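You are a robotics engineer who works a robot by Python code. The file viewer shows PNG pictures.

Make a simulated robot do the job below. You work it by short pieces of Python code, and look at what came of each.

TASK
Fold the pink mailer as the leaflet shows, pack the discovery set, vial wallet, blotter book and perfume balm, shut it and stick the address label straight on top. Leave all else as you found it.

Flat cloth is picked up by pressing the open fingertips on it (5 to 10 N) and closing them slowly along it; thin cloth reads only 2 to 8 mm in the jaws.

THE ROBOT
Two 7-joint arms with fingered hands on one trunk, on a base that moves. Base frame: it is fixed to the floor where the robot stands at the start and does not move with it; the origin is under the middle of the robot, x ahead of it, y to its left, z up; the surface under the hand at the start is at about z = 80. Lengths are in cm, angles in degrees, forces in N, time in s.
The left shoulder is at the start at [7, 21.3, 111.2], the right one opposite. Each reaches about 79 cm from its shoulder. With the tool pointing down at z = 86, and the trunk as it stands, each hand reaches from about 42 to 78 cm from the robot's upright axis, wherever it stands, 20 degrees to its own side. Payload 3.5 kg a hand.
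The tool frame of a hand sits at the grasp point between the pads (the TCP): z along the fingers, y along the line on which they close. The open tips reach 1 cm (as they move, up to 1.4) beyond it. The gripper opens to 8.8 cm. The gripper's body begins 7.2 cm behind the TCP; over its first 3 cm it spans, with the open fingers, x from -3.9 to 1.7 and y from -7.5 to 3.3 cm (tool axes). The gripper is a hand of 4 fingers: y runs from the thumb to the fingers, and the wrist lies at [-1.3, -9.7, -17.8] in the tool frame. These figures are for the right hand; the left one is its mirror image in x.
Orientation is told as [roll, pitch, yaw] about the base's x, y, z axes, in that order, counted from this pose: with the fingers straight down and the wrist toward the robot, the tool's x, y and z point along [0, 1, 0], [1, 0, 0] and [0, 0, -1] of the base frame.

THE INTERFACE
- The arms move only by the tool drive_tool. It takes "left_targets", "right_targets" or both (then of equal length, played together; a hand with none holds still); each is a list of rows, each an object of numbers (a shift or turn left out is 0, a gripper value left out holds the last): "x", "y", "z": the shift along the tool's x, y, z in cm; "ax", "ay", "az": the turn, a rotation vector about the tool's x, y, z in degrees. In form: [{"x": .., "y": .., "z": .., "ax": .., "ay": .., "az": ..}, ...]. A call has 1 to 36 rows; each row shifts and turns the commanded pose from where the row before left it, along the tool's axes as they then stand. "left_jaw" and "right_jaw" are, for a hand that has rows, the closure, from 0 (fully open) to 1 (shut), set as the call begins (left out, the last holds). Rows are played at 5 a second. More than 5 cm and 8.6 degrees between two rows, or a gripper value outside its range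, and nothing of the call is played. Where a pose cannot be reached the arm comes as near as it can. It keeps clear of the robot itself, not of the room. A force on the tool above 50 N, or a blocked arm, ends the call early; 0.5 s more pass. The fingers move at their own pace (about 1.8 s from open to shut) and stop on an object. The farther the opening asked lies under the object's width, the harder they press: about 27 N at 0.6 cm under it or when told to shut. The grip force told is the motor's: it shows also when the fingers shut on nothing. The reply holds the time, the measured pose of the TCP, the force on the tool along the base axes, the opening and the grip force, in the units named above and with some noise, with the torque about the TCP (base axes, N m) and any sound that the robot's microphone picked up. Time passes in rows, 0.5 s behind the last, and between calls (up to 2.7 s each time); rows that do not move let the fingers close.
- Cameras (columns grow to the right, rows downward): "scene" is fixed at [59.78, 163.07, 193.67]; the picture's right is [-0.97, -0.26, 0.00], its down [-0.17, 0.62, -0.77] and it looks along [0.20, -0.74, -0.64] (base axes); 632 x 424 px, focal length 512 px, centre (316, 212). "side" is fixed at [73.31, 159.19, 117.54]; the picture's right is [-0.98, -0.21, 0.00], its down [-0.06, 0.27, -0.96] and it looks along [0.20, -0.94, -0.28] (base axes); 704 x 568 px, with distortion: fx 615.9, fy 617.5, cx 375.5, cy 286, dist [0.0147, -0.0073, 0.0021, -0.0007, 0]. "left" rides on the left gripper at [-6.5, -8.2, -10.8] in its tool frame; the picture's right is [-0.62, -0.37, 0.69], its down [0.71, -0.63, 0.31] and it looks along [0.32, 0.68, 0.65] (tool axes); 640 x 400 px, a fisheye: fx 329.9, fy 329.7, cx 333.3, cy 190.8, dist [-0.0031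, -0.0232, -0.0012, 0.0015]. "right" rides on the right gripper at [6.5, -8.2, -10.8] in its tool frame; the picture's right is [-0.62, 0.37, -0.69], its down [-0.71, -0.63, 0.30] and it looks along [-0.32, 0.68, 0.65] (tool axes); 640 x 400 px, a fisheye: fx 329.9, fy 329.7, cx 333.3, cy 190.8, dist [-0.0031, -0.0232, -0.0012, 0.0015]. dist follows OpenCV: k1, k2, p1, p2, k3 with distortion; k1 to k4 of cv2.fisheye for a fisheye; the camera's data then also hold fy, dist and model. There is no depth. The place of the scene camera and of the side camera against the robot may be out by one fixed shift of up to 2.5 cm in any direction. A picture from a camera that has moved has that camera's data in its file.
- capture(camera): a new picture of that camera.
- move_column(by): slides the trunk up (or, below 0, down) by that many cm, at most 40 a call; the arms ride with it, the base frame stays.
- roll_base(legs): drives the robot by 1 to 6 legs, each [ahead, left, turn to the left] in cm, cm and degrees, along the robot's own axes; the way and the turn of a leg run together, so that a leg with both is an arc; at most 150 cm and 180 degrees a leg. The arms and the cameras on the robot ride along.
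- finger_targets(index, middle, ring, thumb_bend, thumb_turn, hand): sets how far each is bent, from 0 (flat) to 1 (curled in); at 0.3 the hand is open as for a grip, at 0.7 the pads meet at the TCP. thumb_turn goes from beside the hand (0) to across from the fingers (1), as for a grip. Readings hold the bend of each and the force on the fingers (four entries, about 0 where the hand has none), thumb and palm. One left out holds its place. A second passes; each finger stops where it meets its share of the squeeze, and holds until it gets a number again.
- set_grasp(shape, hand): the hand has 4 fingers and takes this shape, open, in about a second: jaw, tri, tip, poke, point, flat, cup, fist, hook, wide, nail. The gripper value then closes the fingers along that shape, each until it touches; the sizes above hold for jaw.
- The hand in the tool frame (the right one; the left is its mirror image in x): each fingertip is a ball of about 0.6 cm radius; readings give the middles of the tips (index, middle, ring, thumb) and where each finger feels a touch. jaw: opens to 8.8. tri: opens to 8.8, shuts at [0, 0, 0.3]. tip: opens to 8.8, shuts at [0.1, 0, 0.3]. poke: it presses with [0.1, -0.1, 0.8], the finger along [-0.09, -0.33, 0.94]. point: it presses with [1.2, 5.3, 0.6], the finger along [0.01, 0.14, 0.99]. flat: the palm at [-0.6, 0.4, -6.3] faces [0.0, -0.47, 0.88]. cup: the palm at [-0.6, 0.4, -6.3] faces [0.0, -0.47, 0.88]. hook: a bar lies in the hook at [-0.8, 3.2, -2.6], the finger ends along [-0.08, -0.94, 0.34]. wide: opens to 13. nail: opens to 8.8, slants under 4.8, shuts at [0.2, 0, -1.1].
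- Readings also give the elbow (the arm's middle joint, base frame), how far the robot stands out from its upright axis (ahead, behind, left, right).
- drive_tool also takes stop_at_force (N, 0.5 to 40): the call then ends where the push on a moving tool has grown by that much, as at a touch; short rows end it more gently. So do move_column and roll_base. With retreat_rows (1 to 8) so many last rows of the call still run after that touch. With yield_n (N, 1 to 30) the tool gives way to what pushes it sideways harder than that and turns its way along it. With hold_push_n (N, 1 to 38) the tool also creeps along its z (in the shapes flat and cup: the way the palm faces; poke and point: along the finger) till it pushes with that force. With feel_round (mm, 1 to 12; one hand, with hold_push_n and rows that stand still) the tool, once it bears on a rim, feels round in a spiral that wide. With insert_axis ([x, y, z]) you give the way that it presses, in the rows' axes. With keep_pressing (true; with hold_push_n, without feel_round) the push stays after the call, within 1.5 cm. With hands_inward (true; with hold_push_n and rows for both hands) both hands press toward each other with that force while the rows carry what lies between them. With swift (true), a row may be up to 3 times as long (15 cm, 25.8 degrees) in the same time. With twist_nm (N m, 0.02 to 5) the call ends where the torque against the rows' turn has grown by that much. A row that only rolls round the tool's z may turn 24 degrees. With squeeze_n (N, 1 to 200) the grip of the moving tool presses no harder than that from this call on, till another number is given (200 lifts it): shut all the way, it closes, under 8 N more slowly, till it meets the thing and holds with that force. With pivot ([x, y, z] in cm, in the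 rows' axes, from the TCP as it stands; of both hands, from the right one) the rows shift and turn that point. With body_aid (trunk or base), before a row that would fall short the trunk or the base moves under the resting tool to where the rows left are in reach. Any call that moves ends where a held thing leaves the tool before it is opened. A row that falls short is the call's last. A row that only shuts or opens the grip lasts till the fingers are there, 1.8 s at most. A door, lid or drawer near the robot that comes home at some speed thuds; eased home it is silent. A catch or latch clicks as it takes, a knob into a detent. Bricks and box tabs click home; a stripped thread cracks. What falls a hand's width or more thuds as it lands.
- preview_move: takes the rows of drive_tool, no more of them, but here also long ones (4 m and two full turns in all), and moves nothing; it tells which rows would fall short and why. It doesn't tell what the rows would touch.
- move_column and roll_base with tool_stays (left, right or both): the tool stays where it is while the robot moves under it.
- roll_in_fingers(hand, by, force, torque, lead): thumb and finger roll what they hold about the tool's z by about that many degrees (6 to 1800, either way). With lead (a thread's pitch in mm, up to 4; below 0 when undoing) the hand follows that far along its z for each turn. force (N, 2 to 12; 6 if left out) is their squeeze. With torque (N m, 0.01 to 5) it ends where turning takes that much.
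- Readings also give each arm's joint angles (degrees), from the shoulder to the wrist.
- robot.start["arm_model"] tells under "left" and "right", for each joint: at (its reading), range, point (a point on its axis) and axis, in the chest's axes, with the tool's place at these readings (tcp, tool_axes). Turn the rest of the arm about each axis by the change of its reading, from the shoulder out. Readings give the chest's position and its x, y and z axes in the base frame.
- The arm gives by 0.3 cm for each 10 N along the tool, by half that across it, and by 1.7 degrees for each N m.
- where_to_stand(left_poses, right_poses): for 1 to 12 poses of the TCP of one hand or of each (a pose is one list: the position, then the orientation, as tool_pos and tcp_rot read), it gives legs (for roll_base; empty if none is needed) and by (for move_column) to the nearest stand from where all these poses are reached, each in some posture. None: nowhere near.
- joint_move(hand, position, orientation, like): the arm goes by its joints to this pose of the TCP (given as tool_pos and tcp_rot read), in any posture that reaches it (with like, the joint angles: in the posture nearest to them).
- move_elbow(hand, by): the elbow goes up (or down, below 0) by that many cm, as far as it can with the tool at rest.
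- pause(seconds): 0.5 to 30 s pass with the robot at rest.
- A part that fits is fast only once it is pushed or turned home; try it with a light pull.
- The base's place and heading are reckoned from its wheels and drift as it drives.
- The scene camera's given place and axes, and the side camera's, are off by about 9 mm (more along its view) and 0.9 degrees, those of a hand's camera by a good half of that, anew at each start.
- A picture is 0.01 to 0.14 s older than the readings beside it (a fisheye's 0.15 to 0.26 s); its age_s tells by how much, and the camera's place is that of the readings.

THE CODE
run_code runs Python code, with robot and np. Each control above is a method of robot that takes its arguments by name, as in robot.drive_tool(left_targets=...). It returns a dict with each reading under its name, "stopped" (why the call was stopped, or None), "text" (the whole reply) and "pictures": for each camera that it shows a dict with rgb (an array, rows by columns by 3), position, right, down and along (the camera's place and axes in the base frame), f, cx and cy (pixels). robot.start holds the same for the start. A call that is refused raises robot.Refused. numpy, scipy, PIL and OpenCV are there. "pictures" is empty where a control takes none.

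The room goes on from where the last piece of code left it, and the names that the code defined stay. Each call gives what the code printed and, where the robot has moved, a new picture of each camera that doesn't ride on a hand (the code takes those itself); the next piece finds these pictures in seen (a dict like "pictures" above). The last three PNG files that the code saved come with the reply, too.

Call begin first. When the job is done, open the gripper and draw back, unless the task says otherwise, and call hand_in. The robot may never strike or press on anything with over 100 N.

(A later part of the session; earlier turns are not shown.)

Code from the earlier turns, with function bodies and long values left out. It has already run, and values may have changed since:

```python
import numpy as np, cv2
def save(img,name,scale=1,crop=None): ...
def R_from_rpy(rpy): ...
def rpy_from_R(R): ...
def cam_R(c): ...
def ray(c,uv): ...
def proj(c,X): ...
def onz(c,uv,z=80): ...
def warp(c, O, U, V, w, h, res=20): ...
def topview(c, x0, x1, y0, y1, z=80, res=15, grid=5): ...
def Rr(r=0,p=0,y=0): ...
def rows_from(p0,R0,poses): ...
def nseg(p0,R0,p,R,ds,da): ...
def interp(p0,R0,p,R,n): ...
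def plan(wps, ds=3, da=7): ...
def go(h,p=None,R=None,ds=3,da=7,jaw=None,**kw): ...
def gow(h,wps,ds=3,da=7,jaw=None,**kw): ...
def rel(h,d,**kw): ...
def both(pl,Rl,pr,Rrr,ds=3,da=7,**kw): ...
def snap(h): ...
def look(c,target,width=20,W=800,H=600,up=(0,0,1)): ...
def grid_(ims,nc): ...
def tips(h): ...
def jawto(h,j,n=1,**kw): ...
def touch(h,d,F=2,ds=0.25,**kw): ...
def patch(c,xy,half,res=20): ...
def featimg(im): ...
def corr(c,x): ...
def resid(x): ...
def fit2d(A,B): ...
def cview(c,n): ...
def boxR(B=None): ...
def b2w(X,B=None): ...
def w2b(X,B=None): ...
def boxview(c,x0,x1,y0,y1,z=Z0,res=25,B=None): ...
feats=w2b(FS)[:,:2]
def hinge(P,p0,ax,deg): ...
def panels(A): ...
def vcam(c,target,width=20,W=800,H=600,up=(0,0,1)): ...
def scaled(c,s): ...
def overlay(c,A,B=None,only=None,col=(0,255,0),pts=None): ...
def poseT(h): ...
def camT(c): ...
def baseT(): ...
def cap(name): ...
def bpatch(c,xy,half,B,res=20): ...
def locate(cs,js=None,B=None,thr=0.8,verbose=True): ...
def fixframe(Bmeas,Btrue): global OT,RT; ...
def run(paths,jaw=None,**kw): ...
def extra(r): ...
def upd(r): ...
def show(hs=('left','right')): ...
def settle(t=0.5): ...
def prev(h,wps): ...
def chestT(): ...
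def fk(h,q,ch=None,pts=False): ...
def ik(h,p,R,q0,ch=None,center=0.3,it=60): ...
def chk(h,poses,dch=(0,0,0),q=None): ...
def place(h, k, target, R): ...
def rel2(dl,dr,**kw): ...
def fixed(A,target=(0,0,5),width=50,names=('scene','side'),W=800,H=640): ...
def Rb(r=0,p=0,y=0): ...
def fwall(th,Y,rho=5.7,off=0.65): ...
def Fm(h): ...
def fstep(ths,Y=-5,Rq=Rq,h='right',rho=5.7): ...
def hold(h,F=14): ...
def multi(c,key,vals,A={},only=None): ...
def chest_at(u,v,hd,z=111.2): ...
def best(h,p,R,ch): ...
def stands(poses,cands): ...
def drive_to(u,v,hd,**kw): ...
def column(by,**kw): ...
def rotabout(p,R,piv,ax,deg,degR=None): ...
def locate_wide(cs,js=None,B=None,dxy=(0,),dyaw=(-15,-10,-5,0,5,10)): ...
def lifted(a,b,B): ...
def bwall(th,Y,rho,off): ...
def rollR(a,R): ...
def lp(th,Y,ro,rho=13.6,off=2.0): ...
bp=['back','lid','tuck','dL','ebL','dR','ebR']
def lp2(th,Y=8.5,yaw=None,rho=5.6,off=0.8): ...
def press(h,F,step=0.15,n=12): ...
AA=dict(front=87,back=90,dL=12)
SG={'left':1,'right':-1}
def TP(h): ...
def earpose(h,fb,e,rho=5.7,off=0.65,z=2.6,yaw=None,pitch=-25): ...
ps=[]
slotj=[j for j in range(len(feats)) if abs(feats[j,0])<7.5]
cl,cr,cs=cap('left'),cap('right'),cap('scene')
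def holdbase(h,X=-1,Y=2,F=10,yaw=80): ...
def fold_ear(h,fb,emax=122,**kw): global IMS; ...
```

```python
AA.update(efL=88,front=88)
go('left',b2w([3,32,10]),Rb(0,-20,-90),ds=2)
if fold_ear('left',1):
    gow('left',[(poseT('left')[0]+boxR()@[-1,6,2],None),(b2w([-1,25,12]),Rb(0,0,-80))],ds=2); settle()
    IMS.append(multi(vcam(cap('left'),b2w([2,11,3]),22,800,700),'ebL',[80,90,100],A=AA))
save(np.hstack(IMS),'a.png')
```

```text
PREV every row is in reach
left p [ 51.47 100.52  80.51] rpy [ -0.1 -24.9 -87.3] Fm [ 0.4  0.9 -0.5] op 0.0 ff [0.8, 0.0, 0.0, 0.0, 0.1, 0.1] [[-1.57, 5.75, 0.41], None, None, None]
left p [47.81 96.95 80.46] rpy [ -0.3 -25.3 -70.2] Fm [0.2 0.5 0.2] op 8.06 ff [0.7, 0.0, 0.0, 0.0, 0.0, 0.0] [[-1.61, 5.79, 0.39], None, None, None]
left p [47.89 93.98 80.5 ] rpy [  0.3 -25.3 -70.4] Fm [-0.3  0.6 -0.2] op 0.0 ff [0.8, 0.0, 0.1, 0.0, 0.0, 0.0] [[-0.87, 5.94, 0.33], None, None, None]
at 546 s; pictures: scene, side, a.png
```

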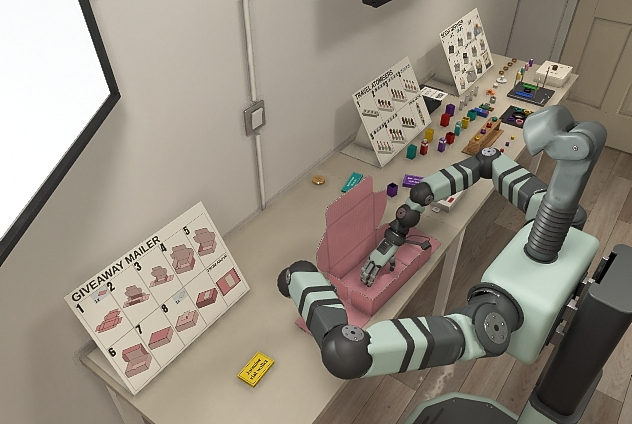

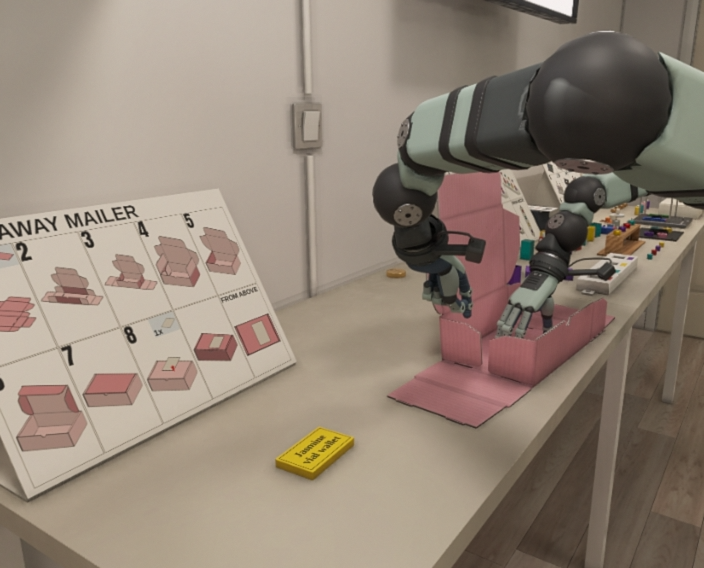

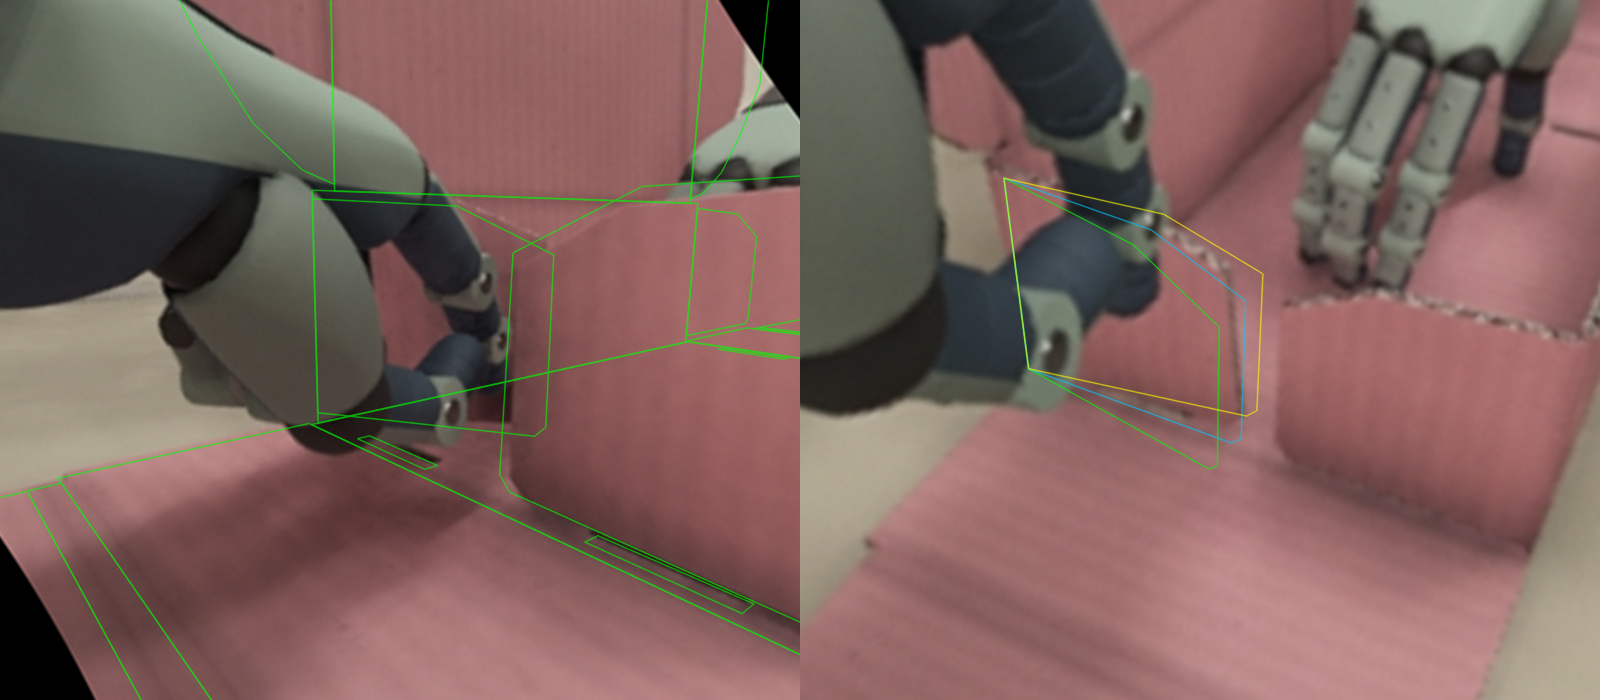

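```python
AA.update(ebL=90)
gow('right',[(poseT('right')[0]+[0,0,11],None),(b2w([-2,-20,14]),Rb(0,0,75))],ds=2)
go('left',b2w([-6,36,14]),Rb(0,-10,-75)); settle()
cl,cr,cs=cap('left'),cap('right'),cap('scene')
BOX=locate([cl,cr,cs],js=slotj,thr=0.7)
save(np.hstack([multi(vcam(cap('side'),b2w([2,4,13]),40,800,800),'back',[80,85],A=AA,only=bp+['front','efL','efR']),multi(vcam(cs,b2w([2,4,13]),45,800,800),'back',[80,85],A=AA,only=bp+['front','efL','efR'])]),'a.png')
save(np.hstack([overlay(vcam(cl,b2w([0,11,4]),26,800,700),{**AA,'back':84}),overlay(vcam(cr,b2w([-2,3,4]),36,800,700),{**AA,'back':84})]),'b.png')
```

```text
locate [45.2  80.22 -5.09] n 7 / 11 rms 0.118
at 554 s; pictures: scene, side, a.png, b.png
```

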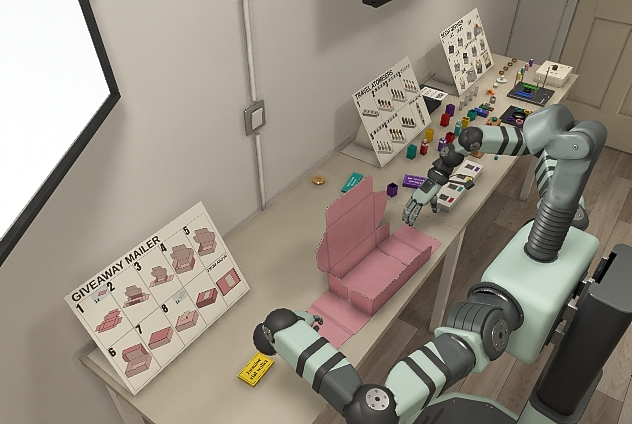

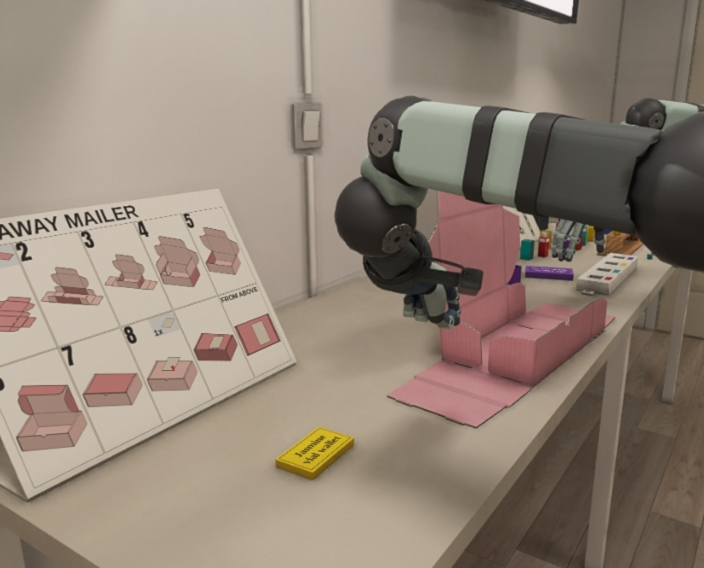

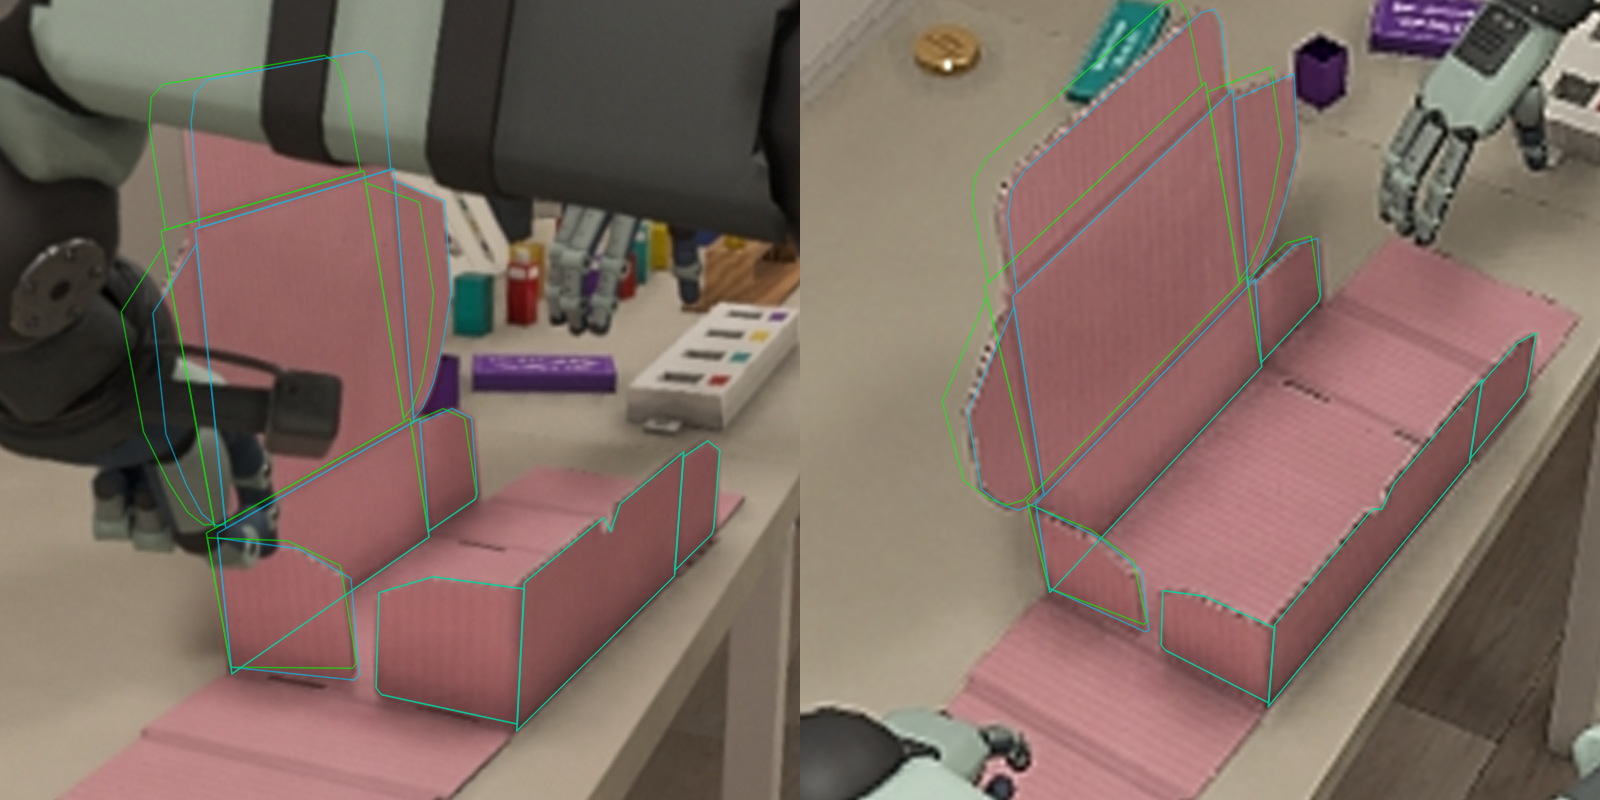

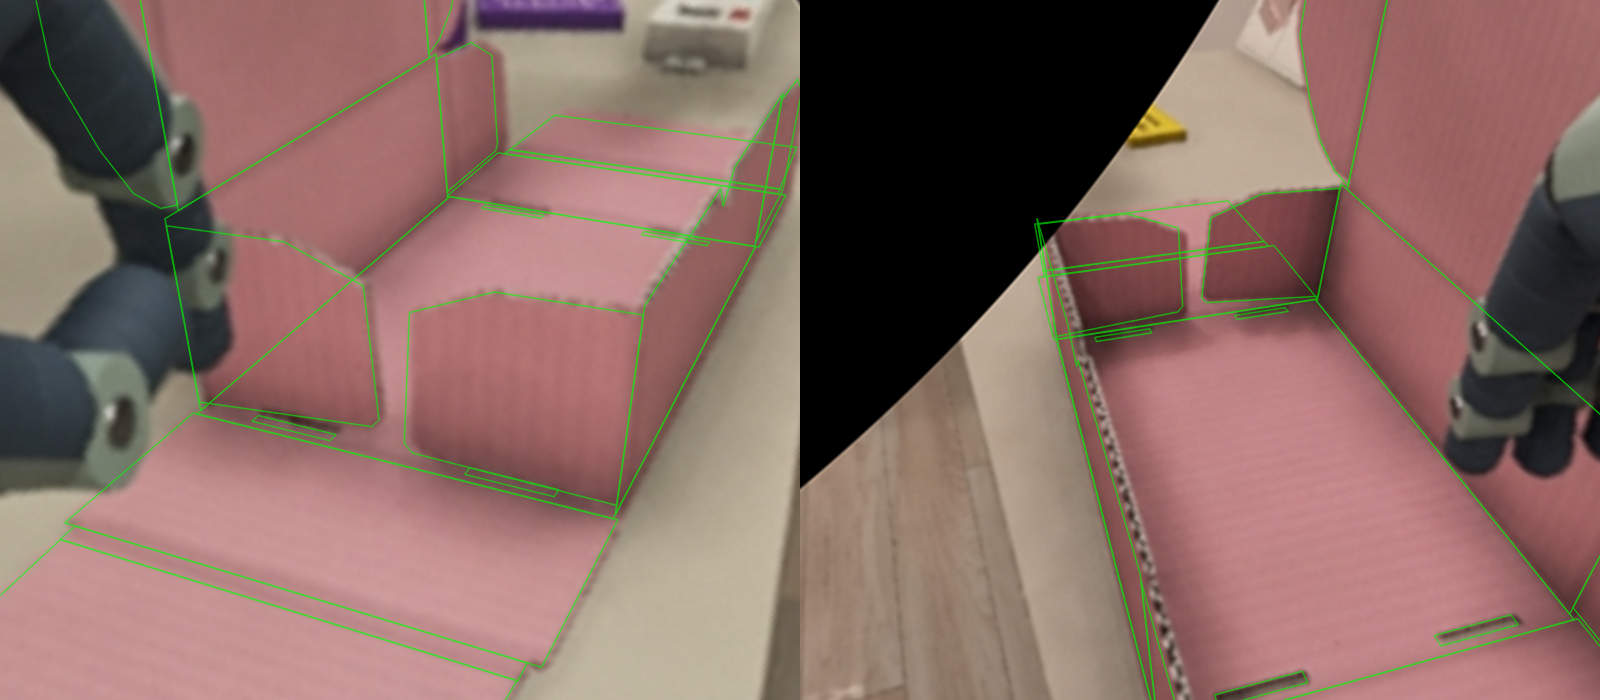

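```python
AA.update(back=84.5)
rel('left',[0,0,4])
upd(robot.set_grasp(shape='jaw',hand='left')); upd(robot.set_grasp(shape='point',hand='right'))
go('right',b2w([-5,-28,12]),Rb(0,-20,80),ds=2)
holdbase('left',X=-1,Y=0.5,F=9)
ims=[]
if fold_ear('right',-1):
    ims.append(IMS[0])
    gow('right',[(poseT('right')[0]+boxR()@[0,-4,6],None),(b2w([3,-30,11]),Rb(0,-20,90))],ds=2)
    if fold_ear('right',1):
        gow('right',[(poseT('right')[0]+boxR()@[-1,-6,2],None),(b2w([-3,-30,13]),Rb(0,0,75))],ds=2); settle()
        AA.update(efR=88,ebR=90)
        ims.append(overlay(vcam(cap('right'),b2w([0,-11,3]),24,800,700),AA))
save(np.hstack(ims),'a.png')
```

```text
>> stopped in row 10 (left hand): the force on the tool changed by as much as was asked; the commanded pose now lies on the row's line, as far along as the tool got
left p [44.26 80.92 81.1 ] rpy [  0.   -1.6 -85.2] Fm [ 0.5  1.9 11.4] op 7.95 ff [0.1, 6.8, 0.1, 0.0, 5.0, 0.0] [None, [0.78, 5.25, 1.0], None, [-0.3, -5.34, 0.71]]
PREV every row is in reach
right p [39.89 59.85 80.41] rpy [  0.2 -25.3  76.2] Fm [-0.6 -0.9 -0.1] op 0.0 ff [1.0, 0.0, 0.0, 0.1, 0.0, 0.1] [[0.76, 5.97, 0.43], None, None, None]
right p [42.93 63.5  80.39] rpy [  0.3 -24.8  84.8] Fm [ 0.2 -0.5 -0.3] op 0.0 ff [0.8, 0.0, 0.0, 0.0, 0.1, 0.1] [[0.93, 5.83, 0.34], None, None, None]
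right p [42.64 66.51 80.38] rpy [  0.3 -24.8  84.7] Fm [ 0.9 -0.6 -0. ] op 8.06 ff [0.7, 0.1, 0.1, 0.0, 0.0, 0.1] [[1.59, 5.76, 0.43], None, None, None]
PREV every row is in reach
right p [47.75 59.12 80.27] rpy [  0.3 -24.9  77. ] Fm [ 0.8 -0.9  0.4] op 0.0 ff [0.9, 0.0, 0.1, 0.0, 0.0, 0.0] [[1.62, 5.69, 0.54], None, None, None]
right p [44.72 63.25 80.41] rpy [  0.1 -25.3  59.8] Fm [-0.2 -0.5  0.2] op 8.05 ff [0.5, 0.0, 0.1, 0.0, 0.1, 0.0] [[1.47, 5.65, 0.29], None, None, None]
right p [45.75 66.33 80.25] rpy [ -0.4 -25.1  59.8] Fm [-0.4 -0.8 -0.1] op 8.05 ff [0.9, 0.0, 0.1, 0.0, 0.1, 0.0] [[0.93, 5.84, 0.42], None, None, None]
at 620 s; pictures: scene, side, a.png
```

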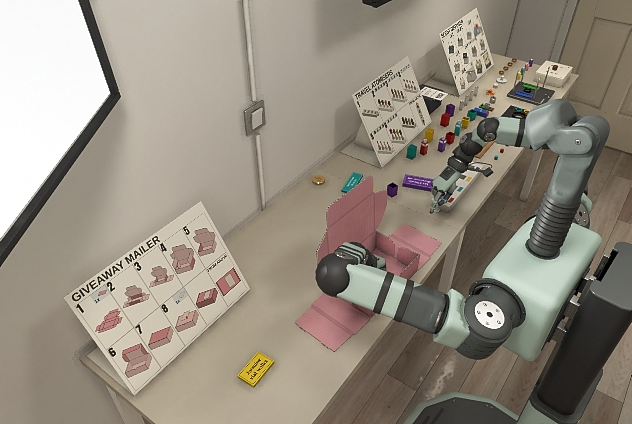

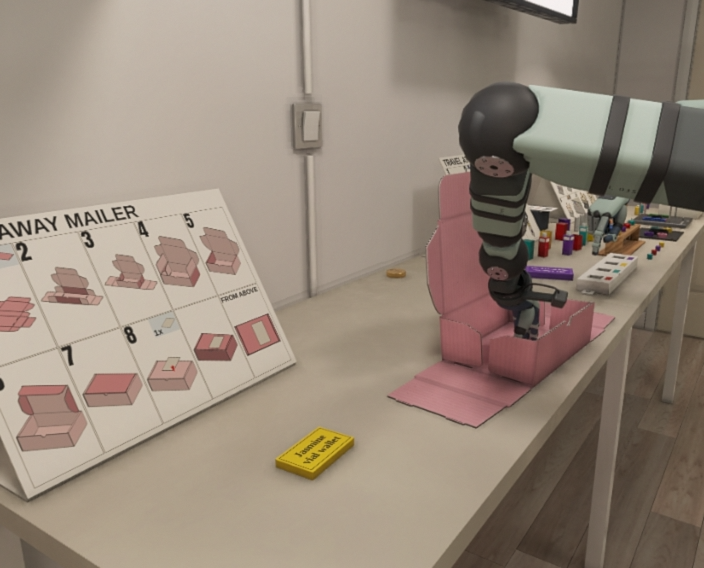

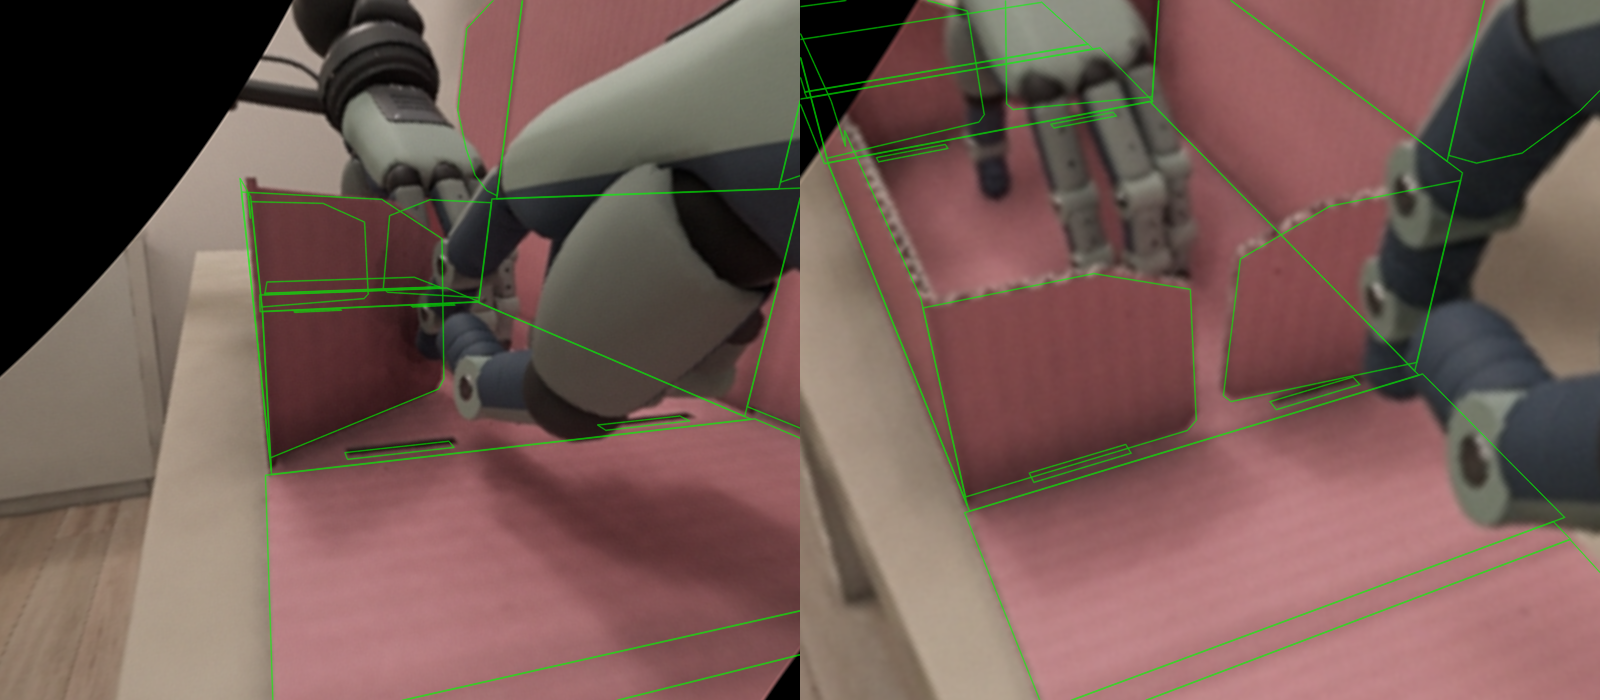

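```python
gow('left',[(poseT('left')[0]+[0,0,12],None),(b2w([-4,24,16]),Rb(0,0,-70))],ds=2.5)
rel('right',[0,0,4]); upd(robot.set_grasp(shape='jaw',hand='right'))
drive_to(-9,82,0)
go('left',b2w([-3,22,16]),Rb(0,0,-70))
Rq=Rb(0,0,0)
go('right',b2w([-7.7,0.8,15]),Rq,jaw=0.55); settle()
cl,cr,cs=cap('left'),cap('right'),cap('scene')
outj=[6,7,19,20]+[0,1,13,14]
Bs=locate([cs],js=outj,thr=0.7); Bh=locate([cl,cr],js=outj,thr=0.7); print(BOX)
save(np.hstack([overlay(scaled(cl,1.25),AA),overlay(scaled(cr,1.25),AA)]),'b.png')
```

```text
base [-9.17 82.17  0.08]
locate [45.14 80.36 -5.47] n 2 / 3 rms 0.025
locate [45.19 79.97 -5.31] n 4 / 4 rms 0.129
[45.2  80.22 -5.09]
at 636 s; pictures: scene, side, b.png
```

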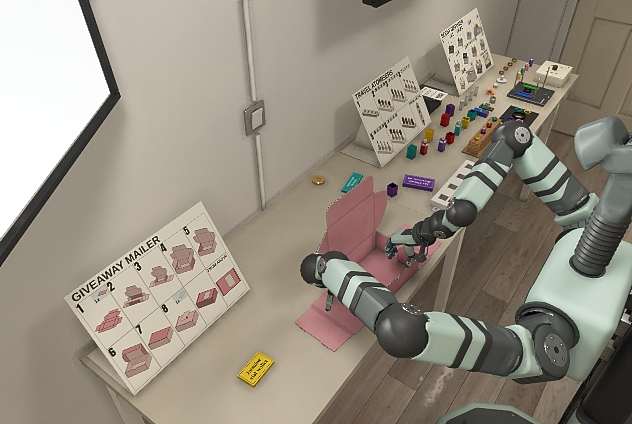

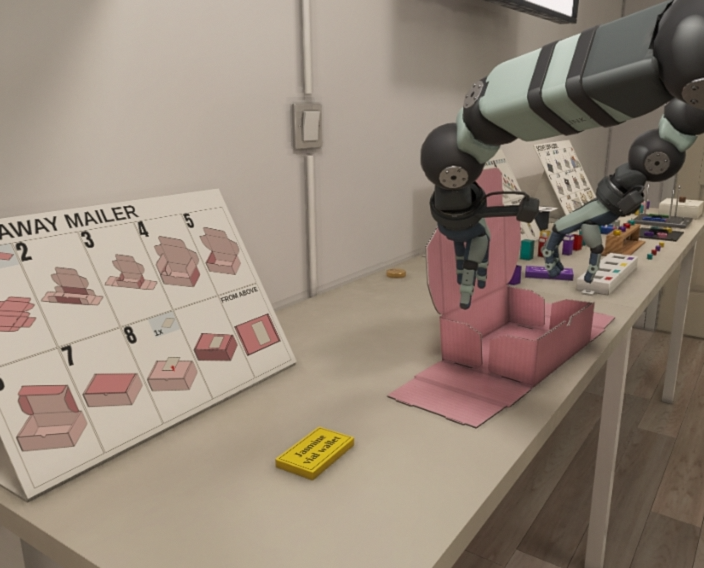

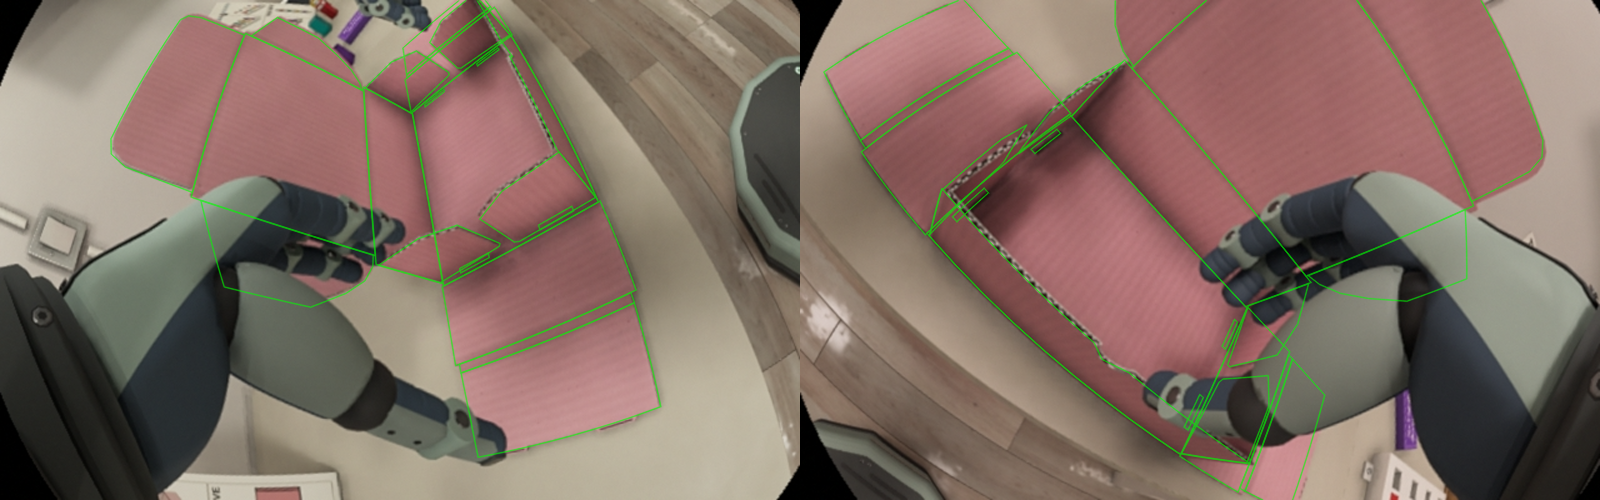

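```python
def movebox(h,B2,Y=0.8,z=4.2,lift=0.1,sq=10):
    global BOX
    Rq=Rb(0,0,0); pr=b2w([-7.8,Y*-SG[h],z])
    gow(h,[(pr+[0,0,8],Rq)],jaw=0.55); gow(h,[(pr,Rq)],ds=1,stop_at_force=3)
    jawto(h,1.0,1,squeeze_n=sq); settle(); show([h])
    p0,R0=poseT(h); pb=w2b(p0); Rbx=boxR().T@R0
    gow(h,[(p0+[0,0,lift],R0),(b2w(pb,B2)+[0,0,lift],boxR(B2)@Rbx),(b2w(pb,B2),boxR(B2)@Rbx)],ds=0.6,da=2); settle(); show([h])
    jawto(h,0.55,1,squeeze_n=200); rel(h,[0,0,10],ds=2); BOX=np.array(B2,float)
movebox('right',[38.4,82,0])
both(b2w([-1,20,14]),Rb(0,0,-75),b2w([-1,-20,14]),Rb(0,0,75)); settle()
cl,cr,cs=cap('left'),cap('right'),cap('scene')
locate([cs],js=outj,thr=0.7); BOX=locate([cl,cr],js=outj,thr=0.7)
save(np.hstack([overlay(scaled(cl,1.25),AA),overlay(scaled(cr,1.25),AA)]),'b.png')
```

```text
right p [37.44 81.72 84.21] rpy [-0.1  0.1 -5. ] Fm [0.  0.2 0. ] op 0.0 ff [5.5, 1.7, 2.5, 0.1, 9.5, 0.1] [[0.57, -0.14, 0.34], [-0.89, -0.17, 0.3], [-2.31, -0.18, 0.09], [-0.07, -0.43, 0.12]]
right p [30.75 82.79 84.18] rpy [-0.1 -0.1  0.3] Fm [-0.2 -0.  -0. ] op 0.0 ff [7.1, 1.1, 1.9, 0.0, 10.2, 0.0] [[0.56, -0.1, 0.44], [-0.85, -0.19, 0.34], [-2.26, -0.35, 0.05], [0.02, -0.4, 0.15]]
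locate: too few 0
locate [37.86 81.25 -4.95] n 5 / 6 rms 0.097
at 653 s; pictures: scene, side, b.png
```

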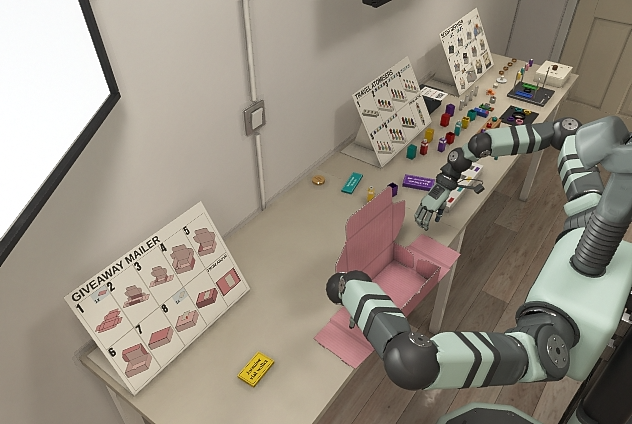

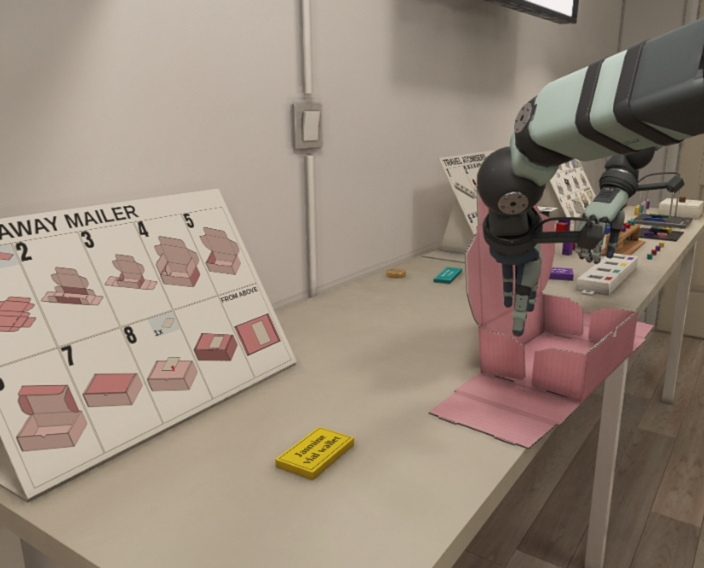

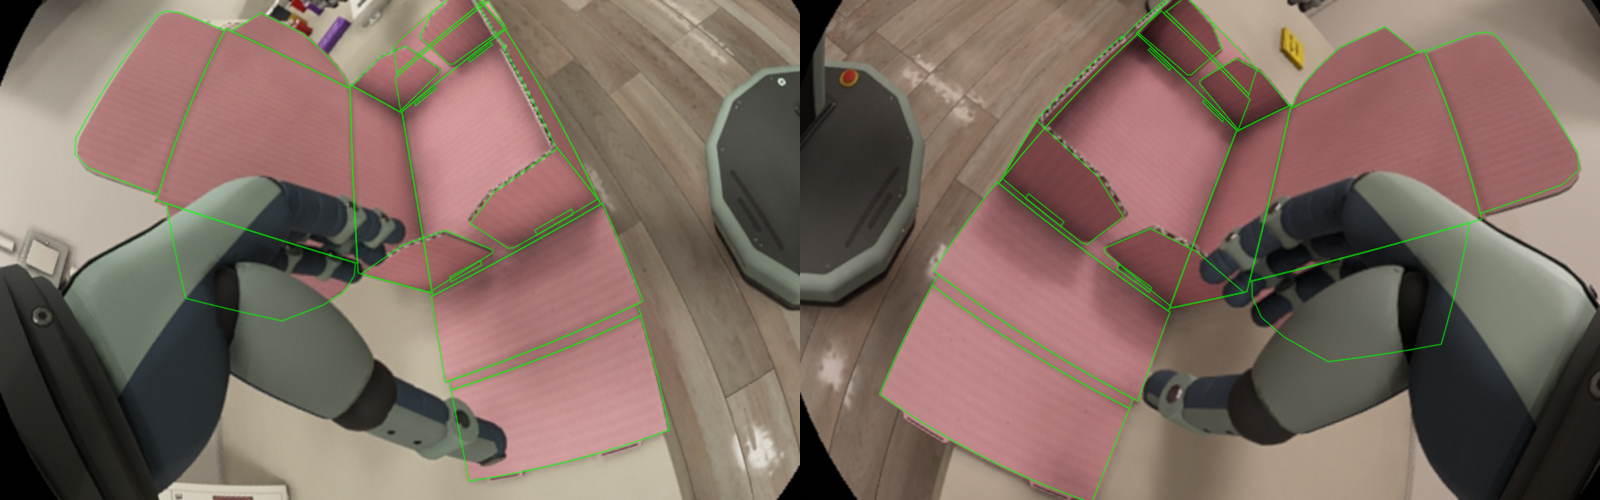

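```python
upd(robot.set_grasp(shape='point',hand='right'))
holdbase('left',X=1.0,Y=2.0,F=13)
def sidept(h,s,X,rho,off):
    t=np.radians(s); return b2w([X,SG[h]*(11.75+rho*np.cos(t)+off*np.sin(t)),0.15+rho*np.sin(t)-off*np.cos(t)])
def rod(h,s,X=-7.7,back=2.2,yaw=0):
    R=Rb(0,-50,-SG[h]*yaw); tq=TP(h)-back*np.array([0,0.14,0.99])
    return place(h,tq,sidept(h,s,X,5.9,0.85),R),R
h='right'
p0,R0=rod(h,-12); pre=p0+boxR()@[-4.5,0,0]
wp=[(pre+[2,-3,14],R0),(pre,R0),(p0,R0)]
pth=[rod(h,s) for s in range(0,91,10)]
chk(h,wp+pth[::3]); ok=prev(h,wp+pth)
```

```text
>> stopped in row 10 (left hand): the force on the tool changed by as much as was asked; the commanded pose now lies on the row's line, as far along as the tool got
left p [39.18 83.24 81.15] rpy [  0.5  -1.7 -85.3] Fm [-1.5  4.6 13.5] op 8.06 ff [0.1, 8.0, 0.0, 0.0, 6.5, 0.1] [None, [0.72, 5.33, 0.88], None, [-0.21, -5.35, 0.66]]
r [24.6 61.  86.9] [ -0. -50.  -5.] q [ 149.  137.  -52.  143.  -69.    4. -171.] err 5.6 marg 1 elb [-13.  42.  90.] wr [ 5. 61. 88.]
r [22.6 64.  72.9] [ -0. -50.  -5.] q [ 155.  146.  -60.  115.  -72.   -8. -168.] err 0.2 marg 1 elb [-12.  46.  87.] wr [ 3. 64. 77.]
r [27.1 63.6 72.9] [ -0. -50.  -5.] q [ 161.  146.  -57.  113.  -68.   -2. -166.] err 0.4 marg 1 elb [-9. 46. 86.] wr [ 7. 64. 77.]
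r [27.1 63.3 74.2] [ -0. -50.  -5.] q [ 159.  146.  -55.  117.  -67.   -2. -168.] err 0.0 marg 1 elb [-10.  46.  86.] wr [ 7. 64. 78.]
r [27.1 63.6 77.2] [ -0. -50.  -5.] q [ 161.  144.  -58.  124.  -69.    1. -171.] err 1.1 marg 1 elb [-9. 45. 87.] wr [ 7. 64. 81.]
r [27.3 65.5 79.7] [ -0. -50.  -5.] q [ 165.  145.  -64.  129.  -74.    4. -171.] err 3.7 marg 1 elb [-8. 46. 86.] wr [ 7. 66. 84.]
r [27.5 68.3 80.9] [ -0. -50.  -5.] q [ 169.  146.  -72.  130.  -80.    5. -171.] err 5.0 marg 1 elb [-6. 46. 85.] wr [ 7. 67. 84.]
PREV right hand would fall short: row 2, 3, 4, 5, 6, 7, 11, 12, 13, 14, 15, 16 (row 2: joint 4 at its end (1 is at the shoulder); short by 0.6 cm and 3.0 degrees; the last pose is in reach with the trunk moved by 10.0 cm; with body_aid the robot looks for a place from which the rows are in reach)
at 667 s; pictures: scene, side
```

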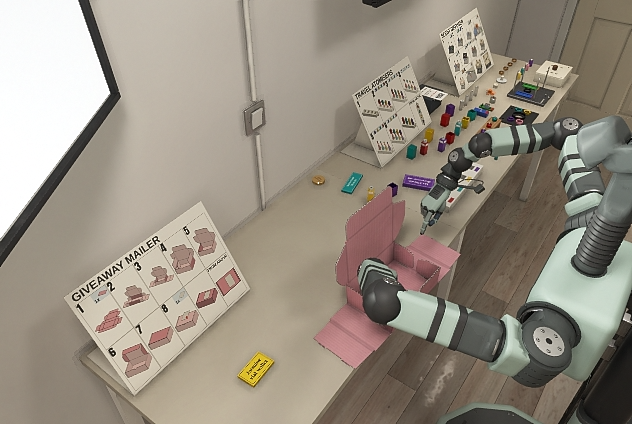

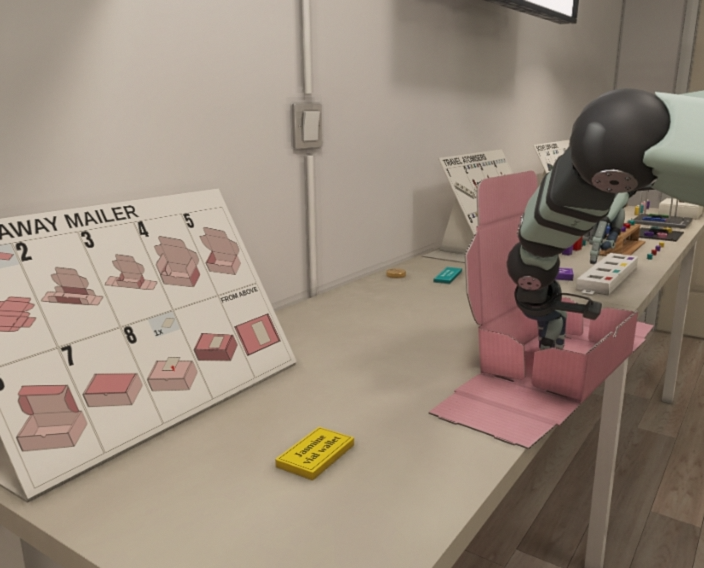

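```python
for yw in (0,25):
    ps=[('left',*poseT('left'))]
    p0,R0=rod(h,-12,yaw=yw); pre=p0+boxR()@[-4.5,0,0]
    ps+=[(h,pre+[0,0,10],R0),(h,pre,R0),(h,*rod(h,45,yaw=yw)),(h,*rod(h,90,yaw=yw)),(h,b2w([-1,-16,10]),Rb(0,-28,90)),(h,b2w([-1,-11,4]),Rb(0,15,90))]
    print(yw); stands(ps,[(-15,82,0),(-20,82,0),(-15,82,0,118),(-15,90,0),(-15,76,0),(-15,82,-15)])
```

```text
0
(-15, 82, 0)  l:40 r:X5 r: 8 r: 1 r:X4 r:56 r:47
(-20, 82, 0)  l:32 r:X3 r:10 r: 7 r: 3 r:58 r:39
(-15, 82, 0, 118)  l:37 r: 3 r:10 r:10 r: 4 r:62 r:44
(-15, 90, 0)  l:28 r: 4 r: 8 r: 7 r: 5 r:54 r:49
(-15, 76, 0)  l:48 r:X8 r: 2 r:X3 r:X5 r:53 r:39
(-15, 82, -15)  l:52 r:X3 r:11 r: 6 r: 5 r:51 r:22
25
(-15, 82, 0)  l:40 r:11 r:12 r:14 r:14 r:56 r:47
(-20, 82, 0)  l:32 r:16 r:14 r:19 r:19 r:58 r:39
(-15, 82, 0, 118)  l:37 r:12 r:12 r:14 r:14 r:62 r:44
(-15, 90, 0)  l:28 r:15 r:21 r:16 r:17 r:54 r:49
(-15, 76, 0)  l:48 r:10 r:12 r:14 r:14 r:53 r:39
(-15, 82, -15)  l:52 r:18 r:20 r:27 r:26 r:51 r:22
at 667 s; pictures: none, as the robot has not moved
```

```python
gow('left',[(poseT('left')[0]+[0,0,12],None),(b2w([-1,20,14]),Rb(0,0,-75))],ds=2.5)
drive_to(-16,82,-10)
both(b2w([-1,20,14]),Rb(0,0,-75),b2w([-1,-22,14]),Rb(0,0,75)); settle()
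cl,cr,cs=cap('left'),cap('right'),cap('scene')
locate([cl],js=outj,thr=0.7);locate([cr],js=outj,thr=0.7); Bh=locate([cl,cr],js=outj,thr=0.7); print(BOX)
fixframe(Bh,BOX)
holdbase('left',X=1.0,Y=2.0,F=13)
def rod(h,s,X=-7.5,back=2.2,yaw=25):
    R=Rb(0,-50,-SG[h]*yaw); tq=TP(h)-back*np.array([0,0.14,0.99]); t=np.radians(s)
    return place(h,tq,sidept(h,s,X,5.9,0.65+0.75*max(np.sin(t),0)+0.2*np.cos(t)),R),R
p0,R0=rod(h,-12); pre=p0+boxR()@[-4.5,-1,0]
wp=[(pre+[2,-3,14],R0),(pre+[0,0,7],R0),(pre,R0),(p0,R0)]
pth=[rod(h,s) for s in range(0,91,10)]
if prev(h,wp+pth):
    gow(h,wp[:3],ds=2.5); gow(h,wp[3:],ds=1,stop_at_force=3); settle(); show(); print(w2b(tips(h)))
    save(np.hstack([overlay(vcam(cap('right'),b2w([-6,-17,0]),20,800,600),AA),look(cap('side'),b2w([-6,-10,2]),35,800,600)]),'a.png')
```

```text
base [-15.84  81.65 -10.22]
locate [37.85 81.17 -4.99] n 3 / 4 rms 0.05
locate [37.86 81.23 -4.91] n 2 / 2 rms 0.103
locate [37.86 81.2  -4.97] n 5 / 6 rms 0.089
[37.86 81.25 -4.95]
frame fixed by [0.   0.05 0.01]
  >> stopped in row 10 (left hand): the force on the tool changed by as much as was asked; the commanded pose now lies on the row's line, as far along as the tool got
left p [39.02 83.16 81.04] rpy [  0.4  -1.8 -85.2] Fm [-3.1  3.4 14.9] op 7.94 ff [0.1, 7.6, 0.0, 0.0, 7.2, 0.0] [None, [0.7, 5.31, 0.88], None, [-0.26, -5.47, 0.56]]
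PREV every row is in reach
left p [39.14 83.12 81.01] rpy [  0.5  -2.  -85.2] Fm [-2.5  2.9 14.7] op 7.94 ff [0.0, 10.7, 0.0, 0.0, 4.4, 0.1] [None, [0.66, 5.32, 0.98], None, [-0.33, -5.48, 0.61]]
right p [27.84 62.98 72.96] rpy [  0.1 -50.1  19.9] Fm [-0.  -0.  -0.1] op 8.07 ff [0.0, 0.1, 0.0, 0.0, 0.1, 0.1] 
[[ -5.87 -16.6   -2.92]
 [-11.73 -21.48  -4.47]
 [-11.62 -22.96  -4.21]
 [ -9.07 -17.74  -3.59]]
at 698 s; pictures: scene, side, a.png
```

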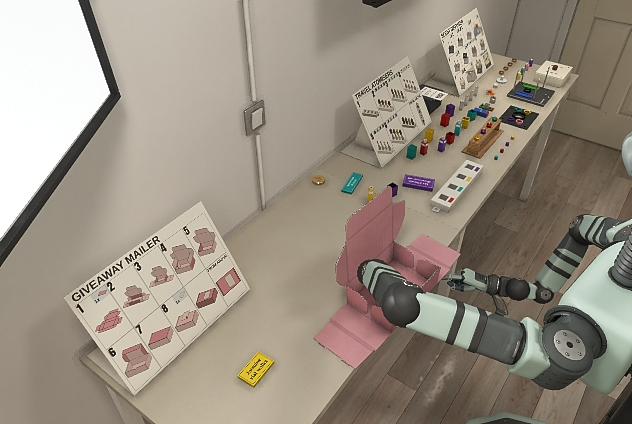

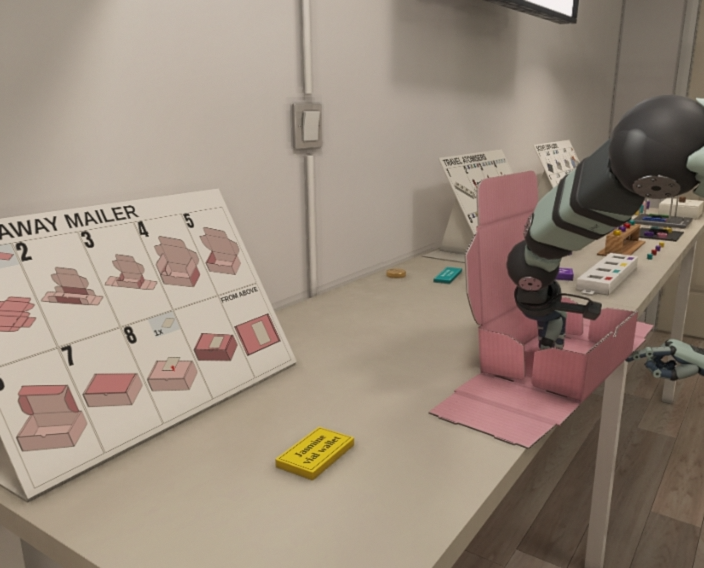

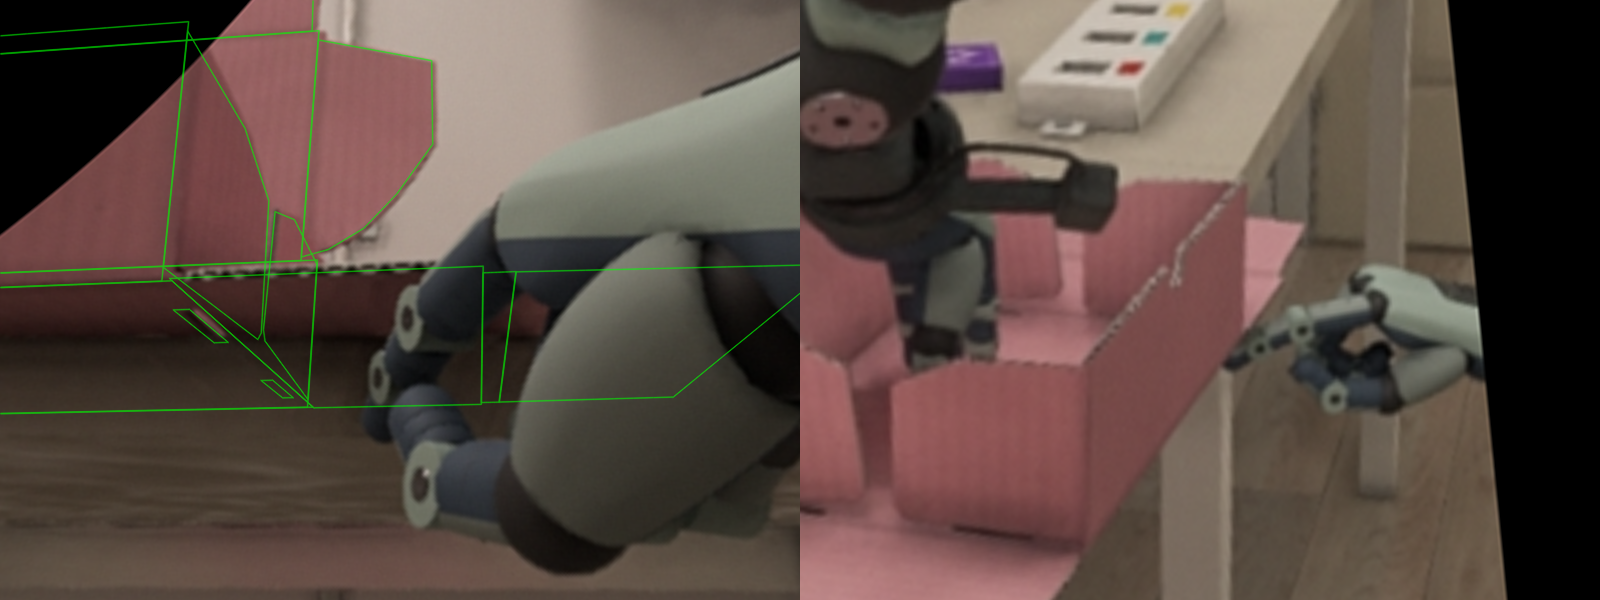

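```python
ims=[]
for ss in ([0,10,20],[30,45],[60],[72],[82],[90]):
    r=gow(h,[rod(h,s) for s in ss],ds=0.5,stop_at_force=6); settle(); print(ss[-1],end=' '); show([h])
    if ss[-1] in(60,90) or r['stopped']: ims.append(overlay(vcam(cap('right'),b2w([-3,-14,6]),26,800,700),{**AA,'sR':ss[-1]}))
    if r['stopped']: break
save(np.hstack(ims),'a.png')
save(np.hstack([overlay(vcam(cap('left'),b2w([0,-11,7]),26,800,700),{**AA,'sR':90}),overlay(vcam(cap('scene'),b2w([0,-8,7]),35,800,700),{**AA,'sR':90})]),'b.png')
```

```text
20 right p [27.85 62.7  76.  ] rpy [  0.1 -50.1  20. ] Fm [-0.3  0.6 -2.4] op 0.0 ff [2.1, 0.1, 0.1, 0.1, 0.0, 0.0] [[1.17, 5.35, -2.56], None, None, None]
45 right p [27.99 63.35 78.22] rpy [  0.2 -49.8  20. ] Fm [ 0.2 -0.9 -1.7] op 0.02 ff [2.0, 0.0, 0.0, 0.0, 0.0, 0.1] [[1.41, 5.45, -2.21], None, None, None]
60 right p [27.89 64.41 79.17] rpy [ -0.3 -49.9  20.4] Fm [-0.8 -2.  -1.5] op 8.08 ff [2.5, 0.1, 0.0, 0.1, 0.0, 0.1] [[1.54, 5.71, -0.22], None, None, None]
72 right p [28.37 65.54 80.35] rpy [ -0.1 -50.   20.1] Fm [-0.3 -1.8 -1.4] op 8.08 ff [1.9, 0.1, 0.0, 0.0, 0.1, 0.0] [[1.62, 5.75, 0.35], None, None, None]
82 right p [28.08 66.35 80.62] rpy [ -0.1 -49.9  20.1] Fm [ 0.7 -2.1 -0.6] op 0.0 ff [2.3, 0.1, 0.0, 0.0, 0.0, 0.1] [[1.56, 5.81, 0.39], None, None, None]
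90 right p [28.32 66.98 81.06] rpy [ -0.  -50.1  19.8] Fm [-2.  -3.1 -0.5] op 8.07 ff [3.7, 0.0, 0.1, 0.1, 0.0, 0.0] [[1.48, 5.51, 0.5], None, None, None]
at 714 s; pictures: scene, side, a.png, b.png
```

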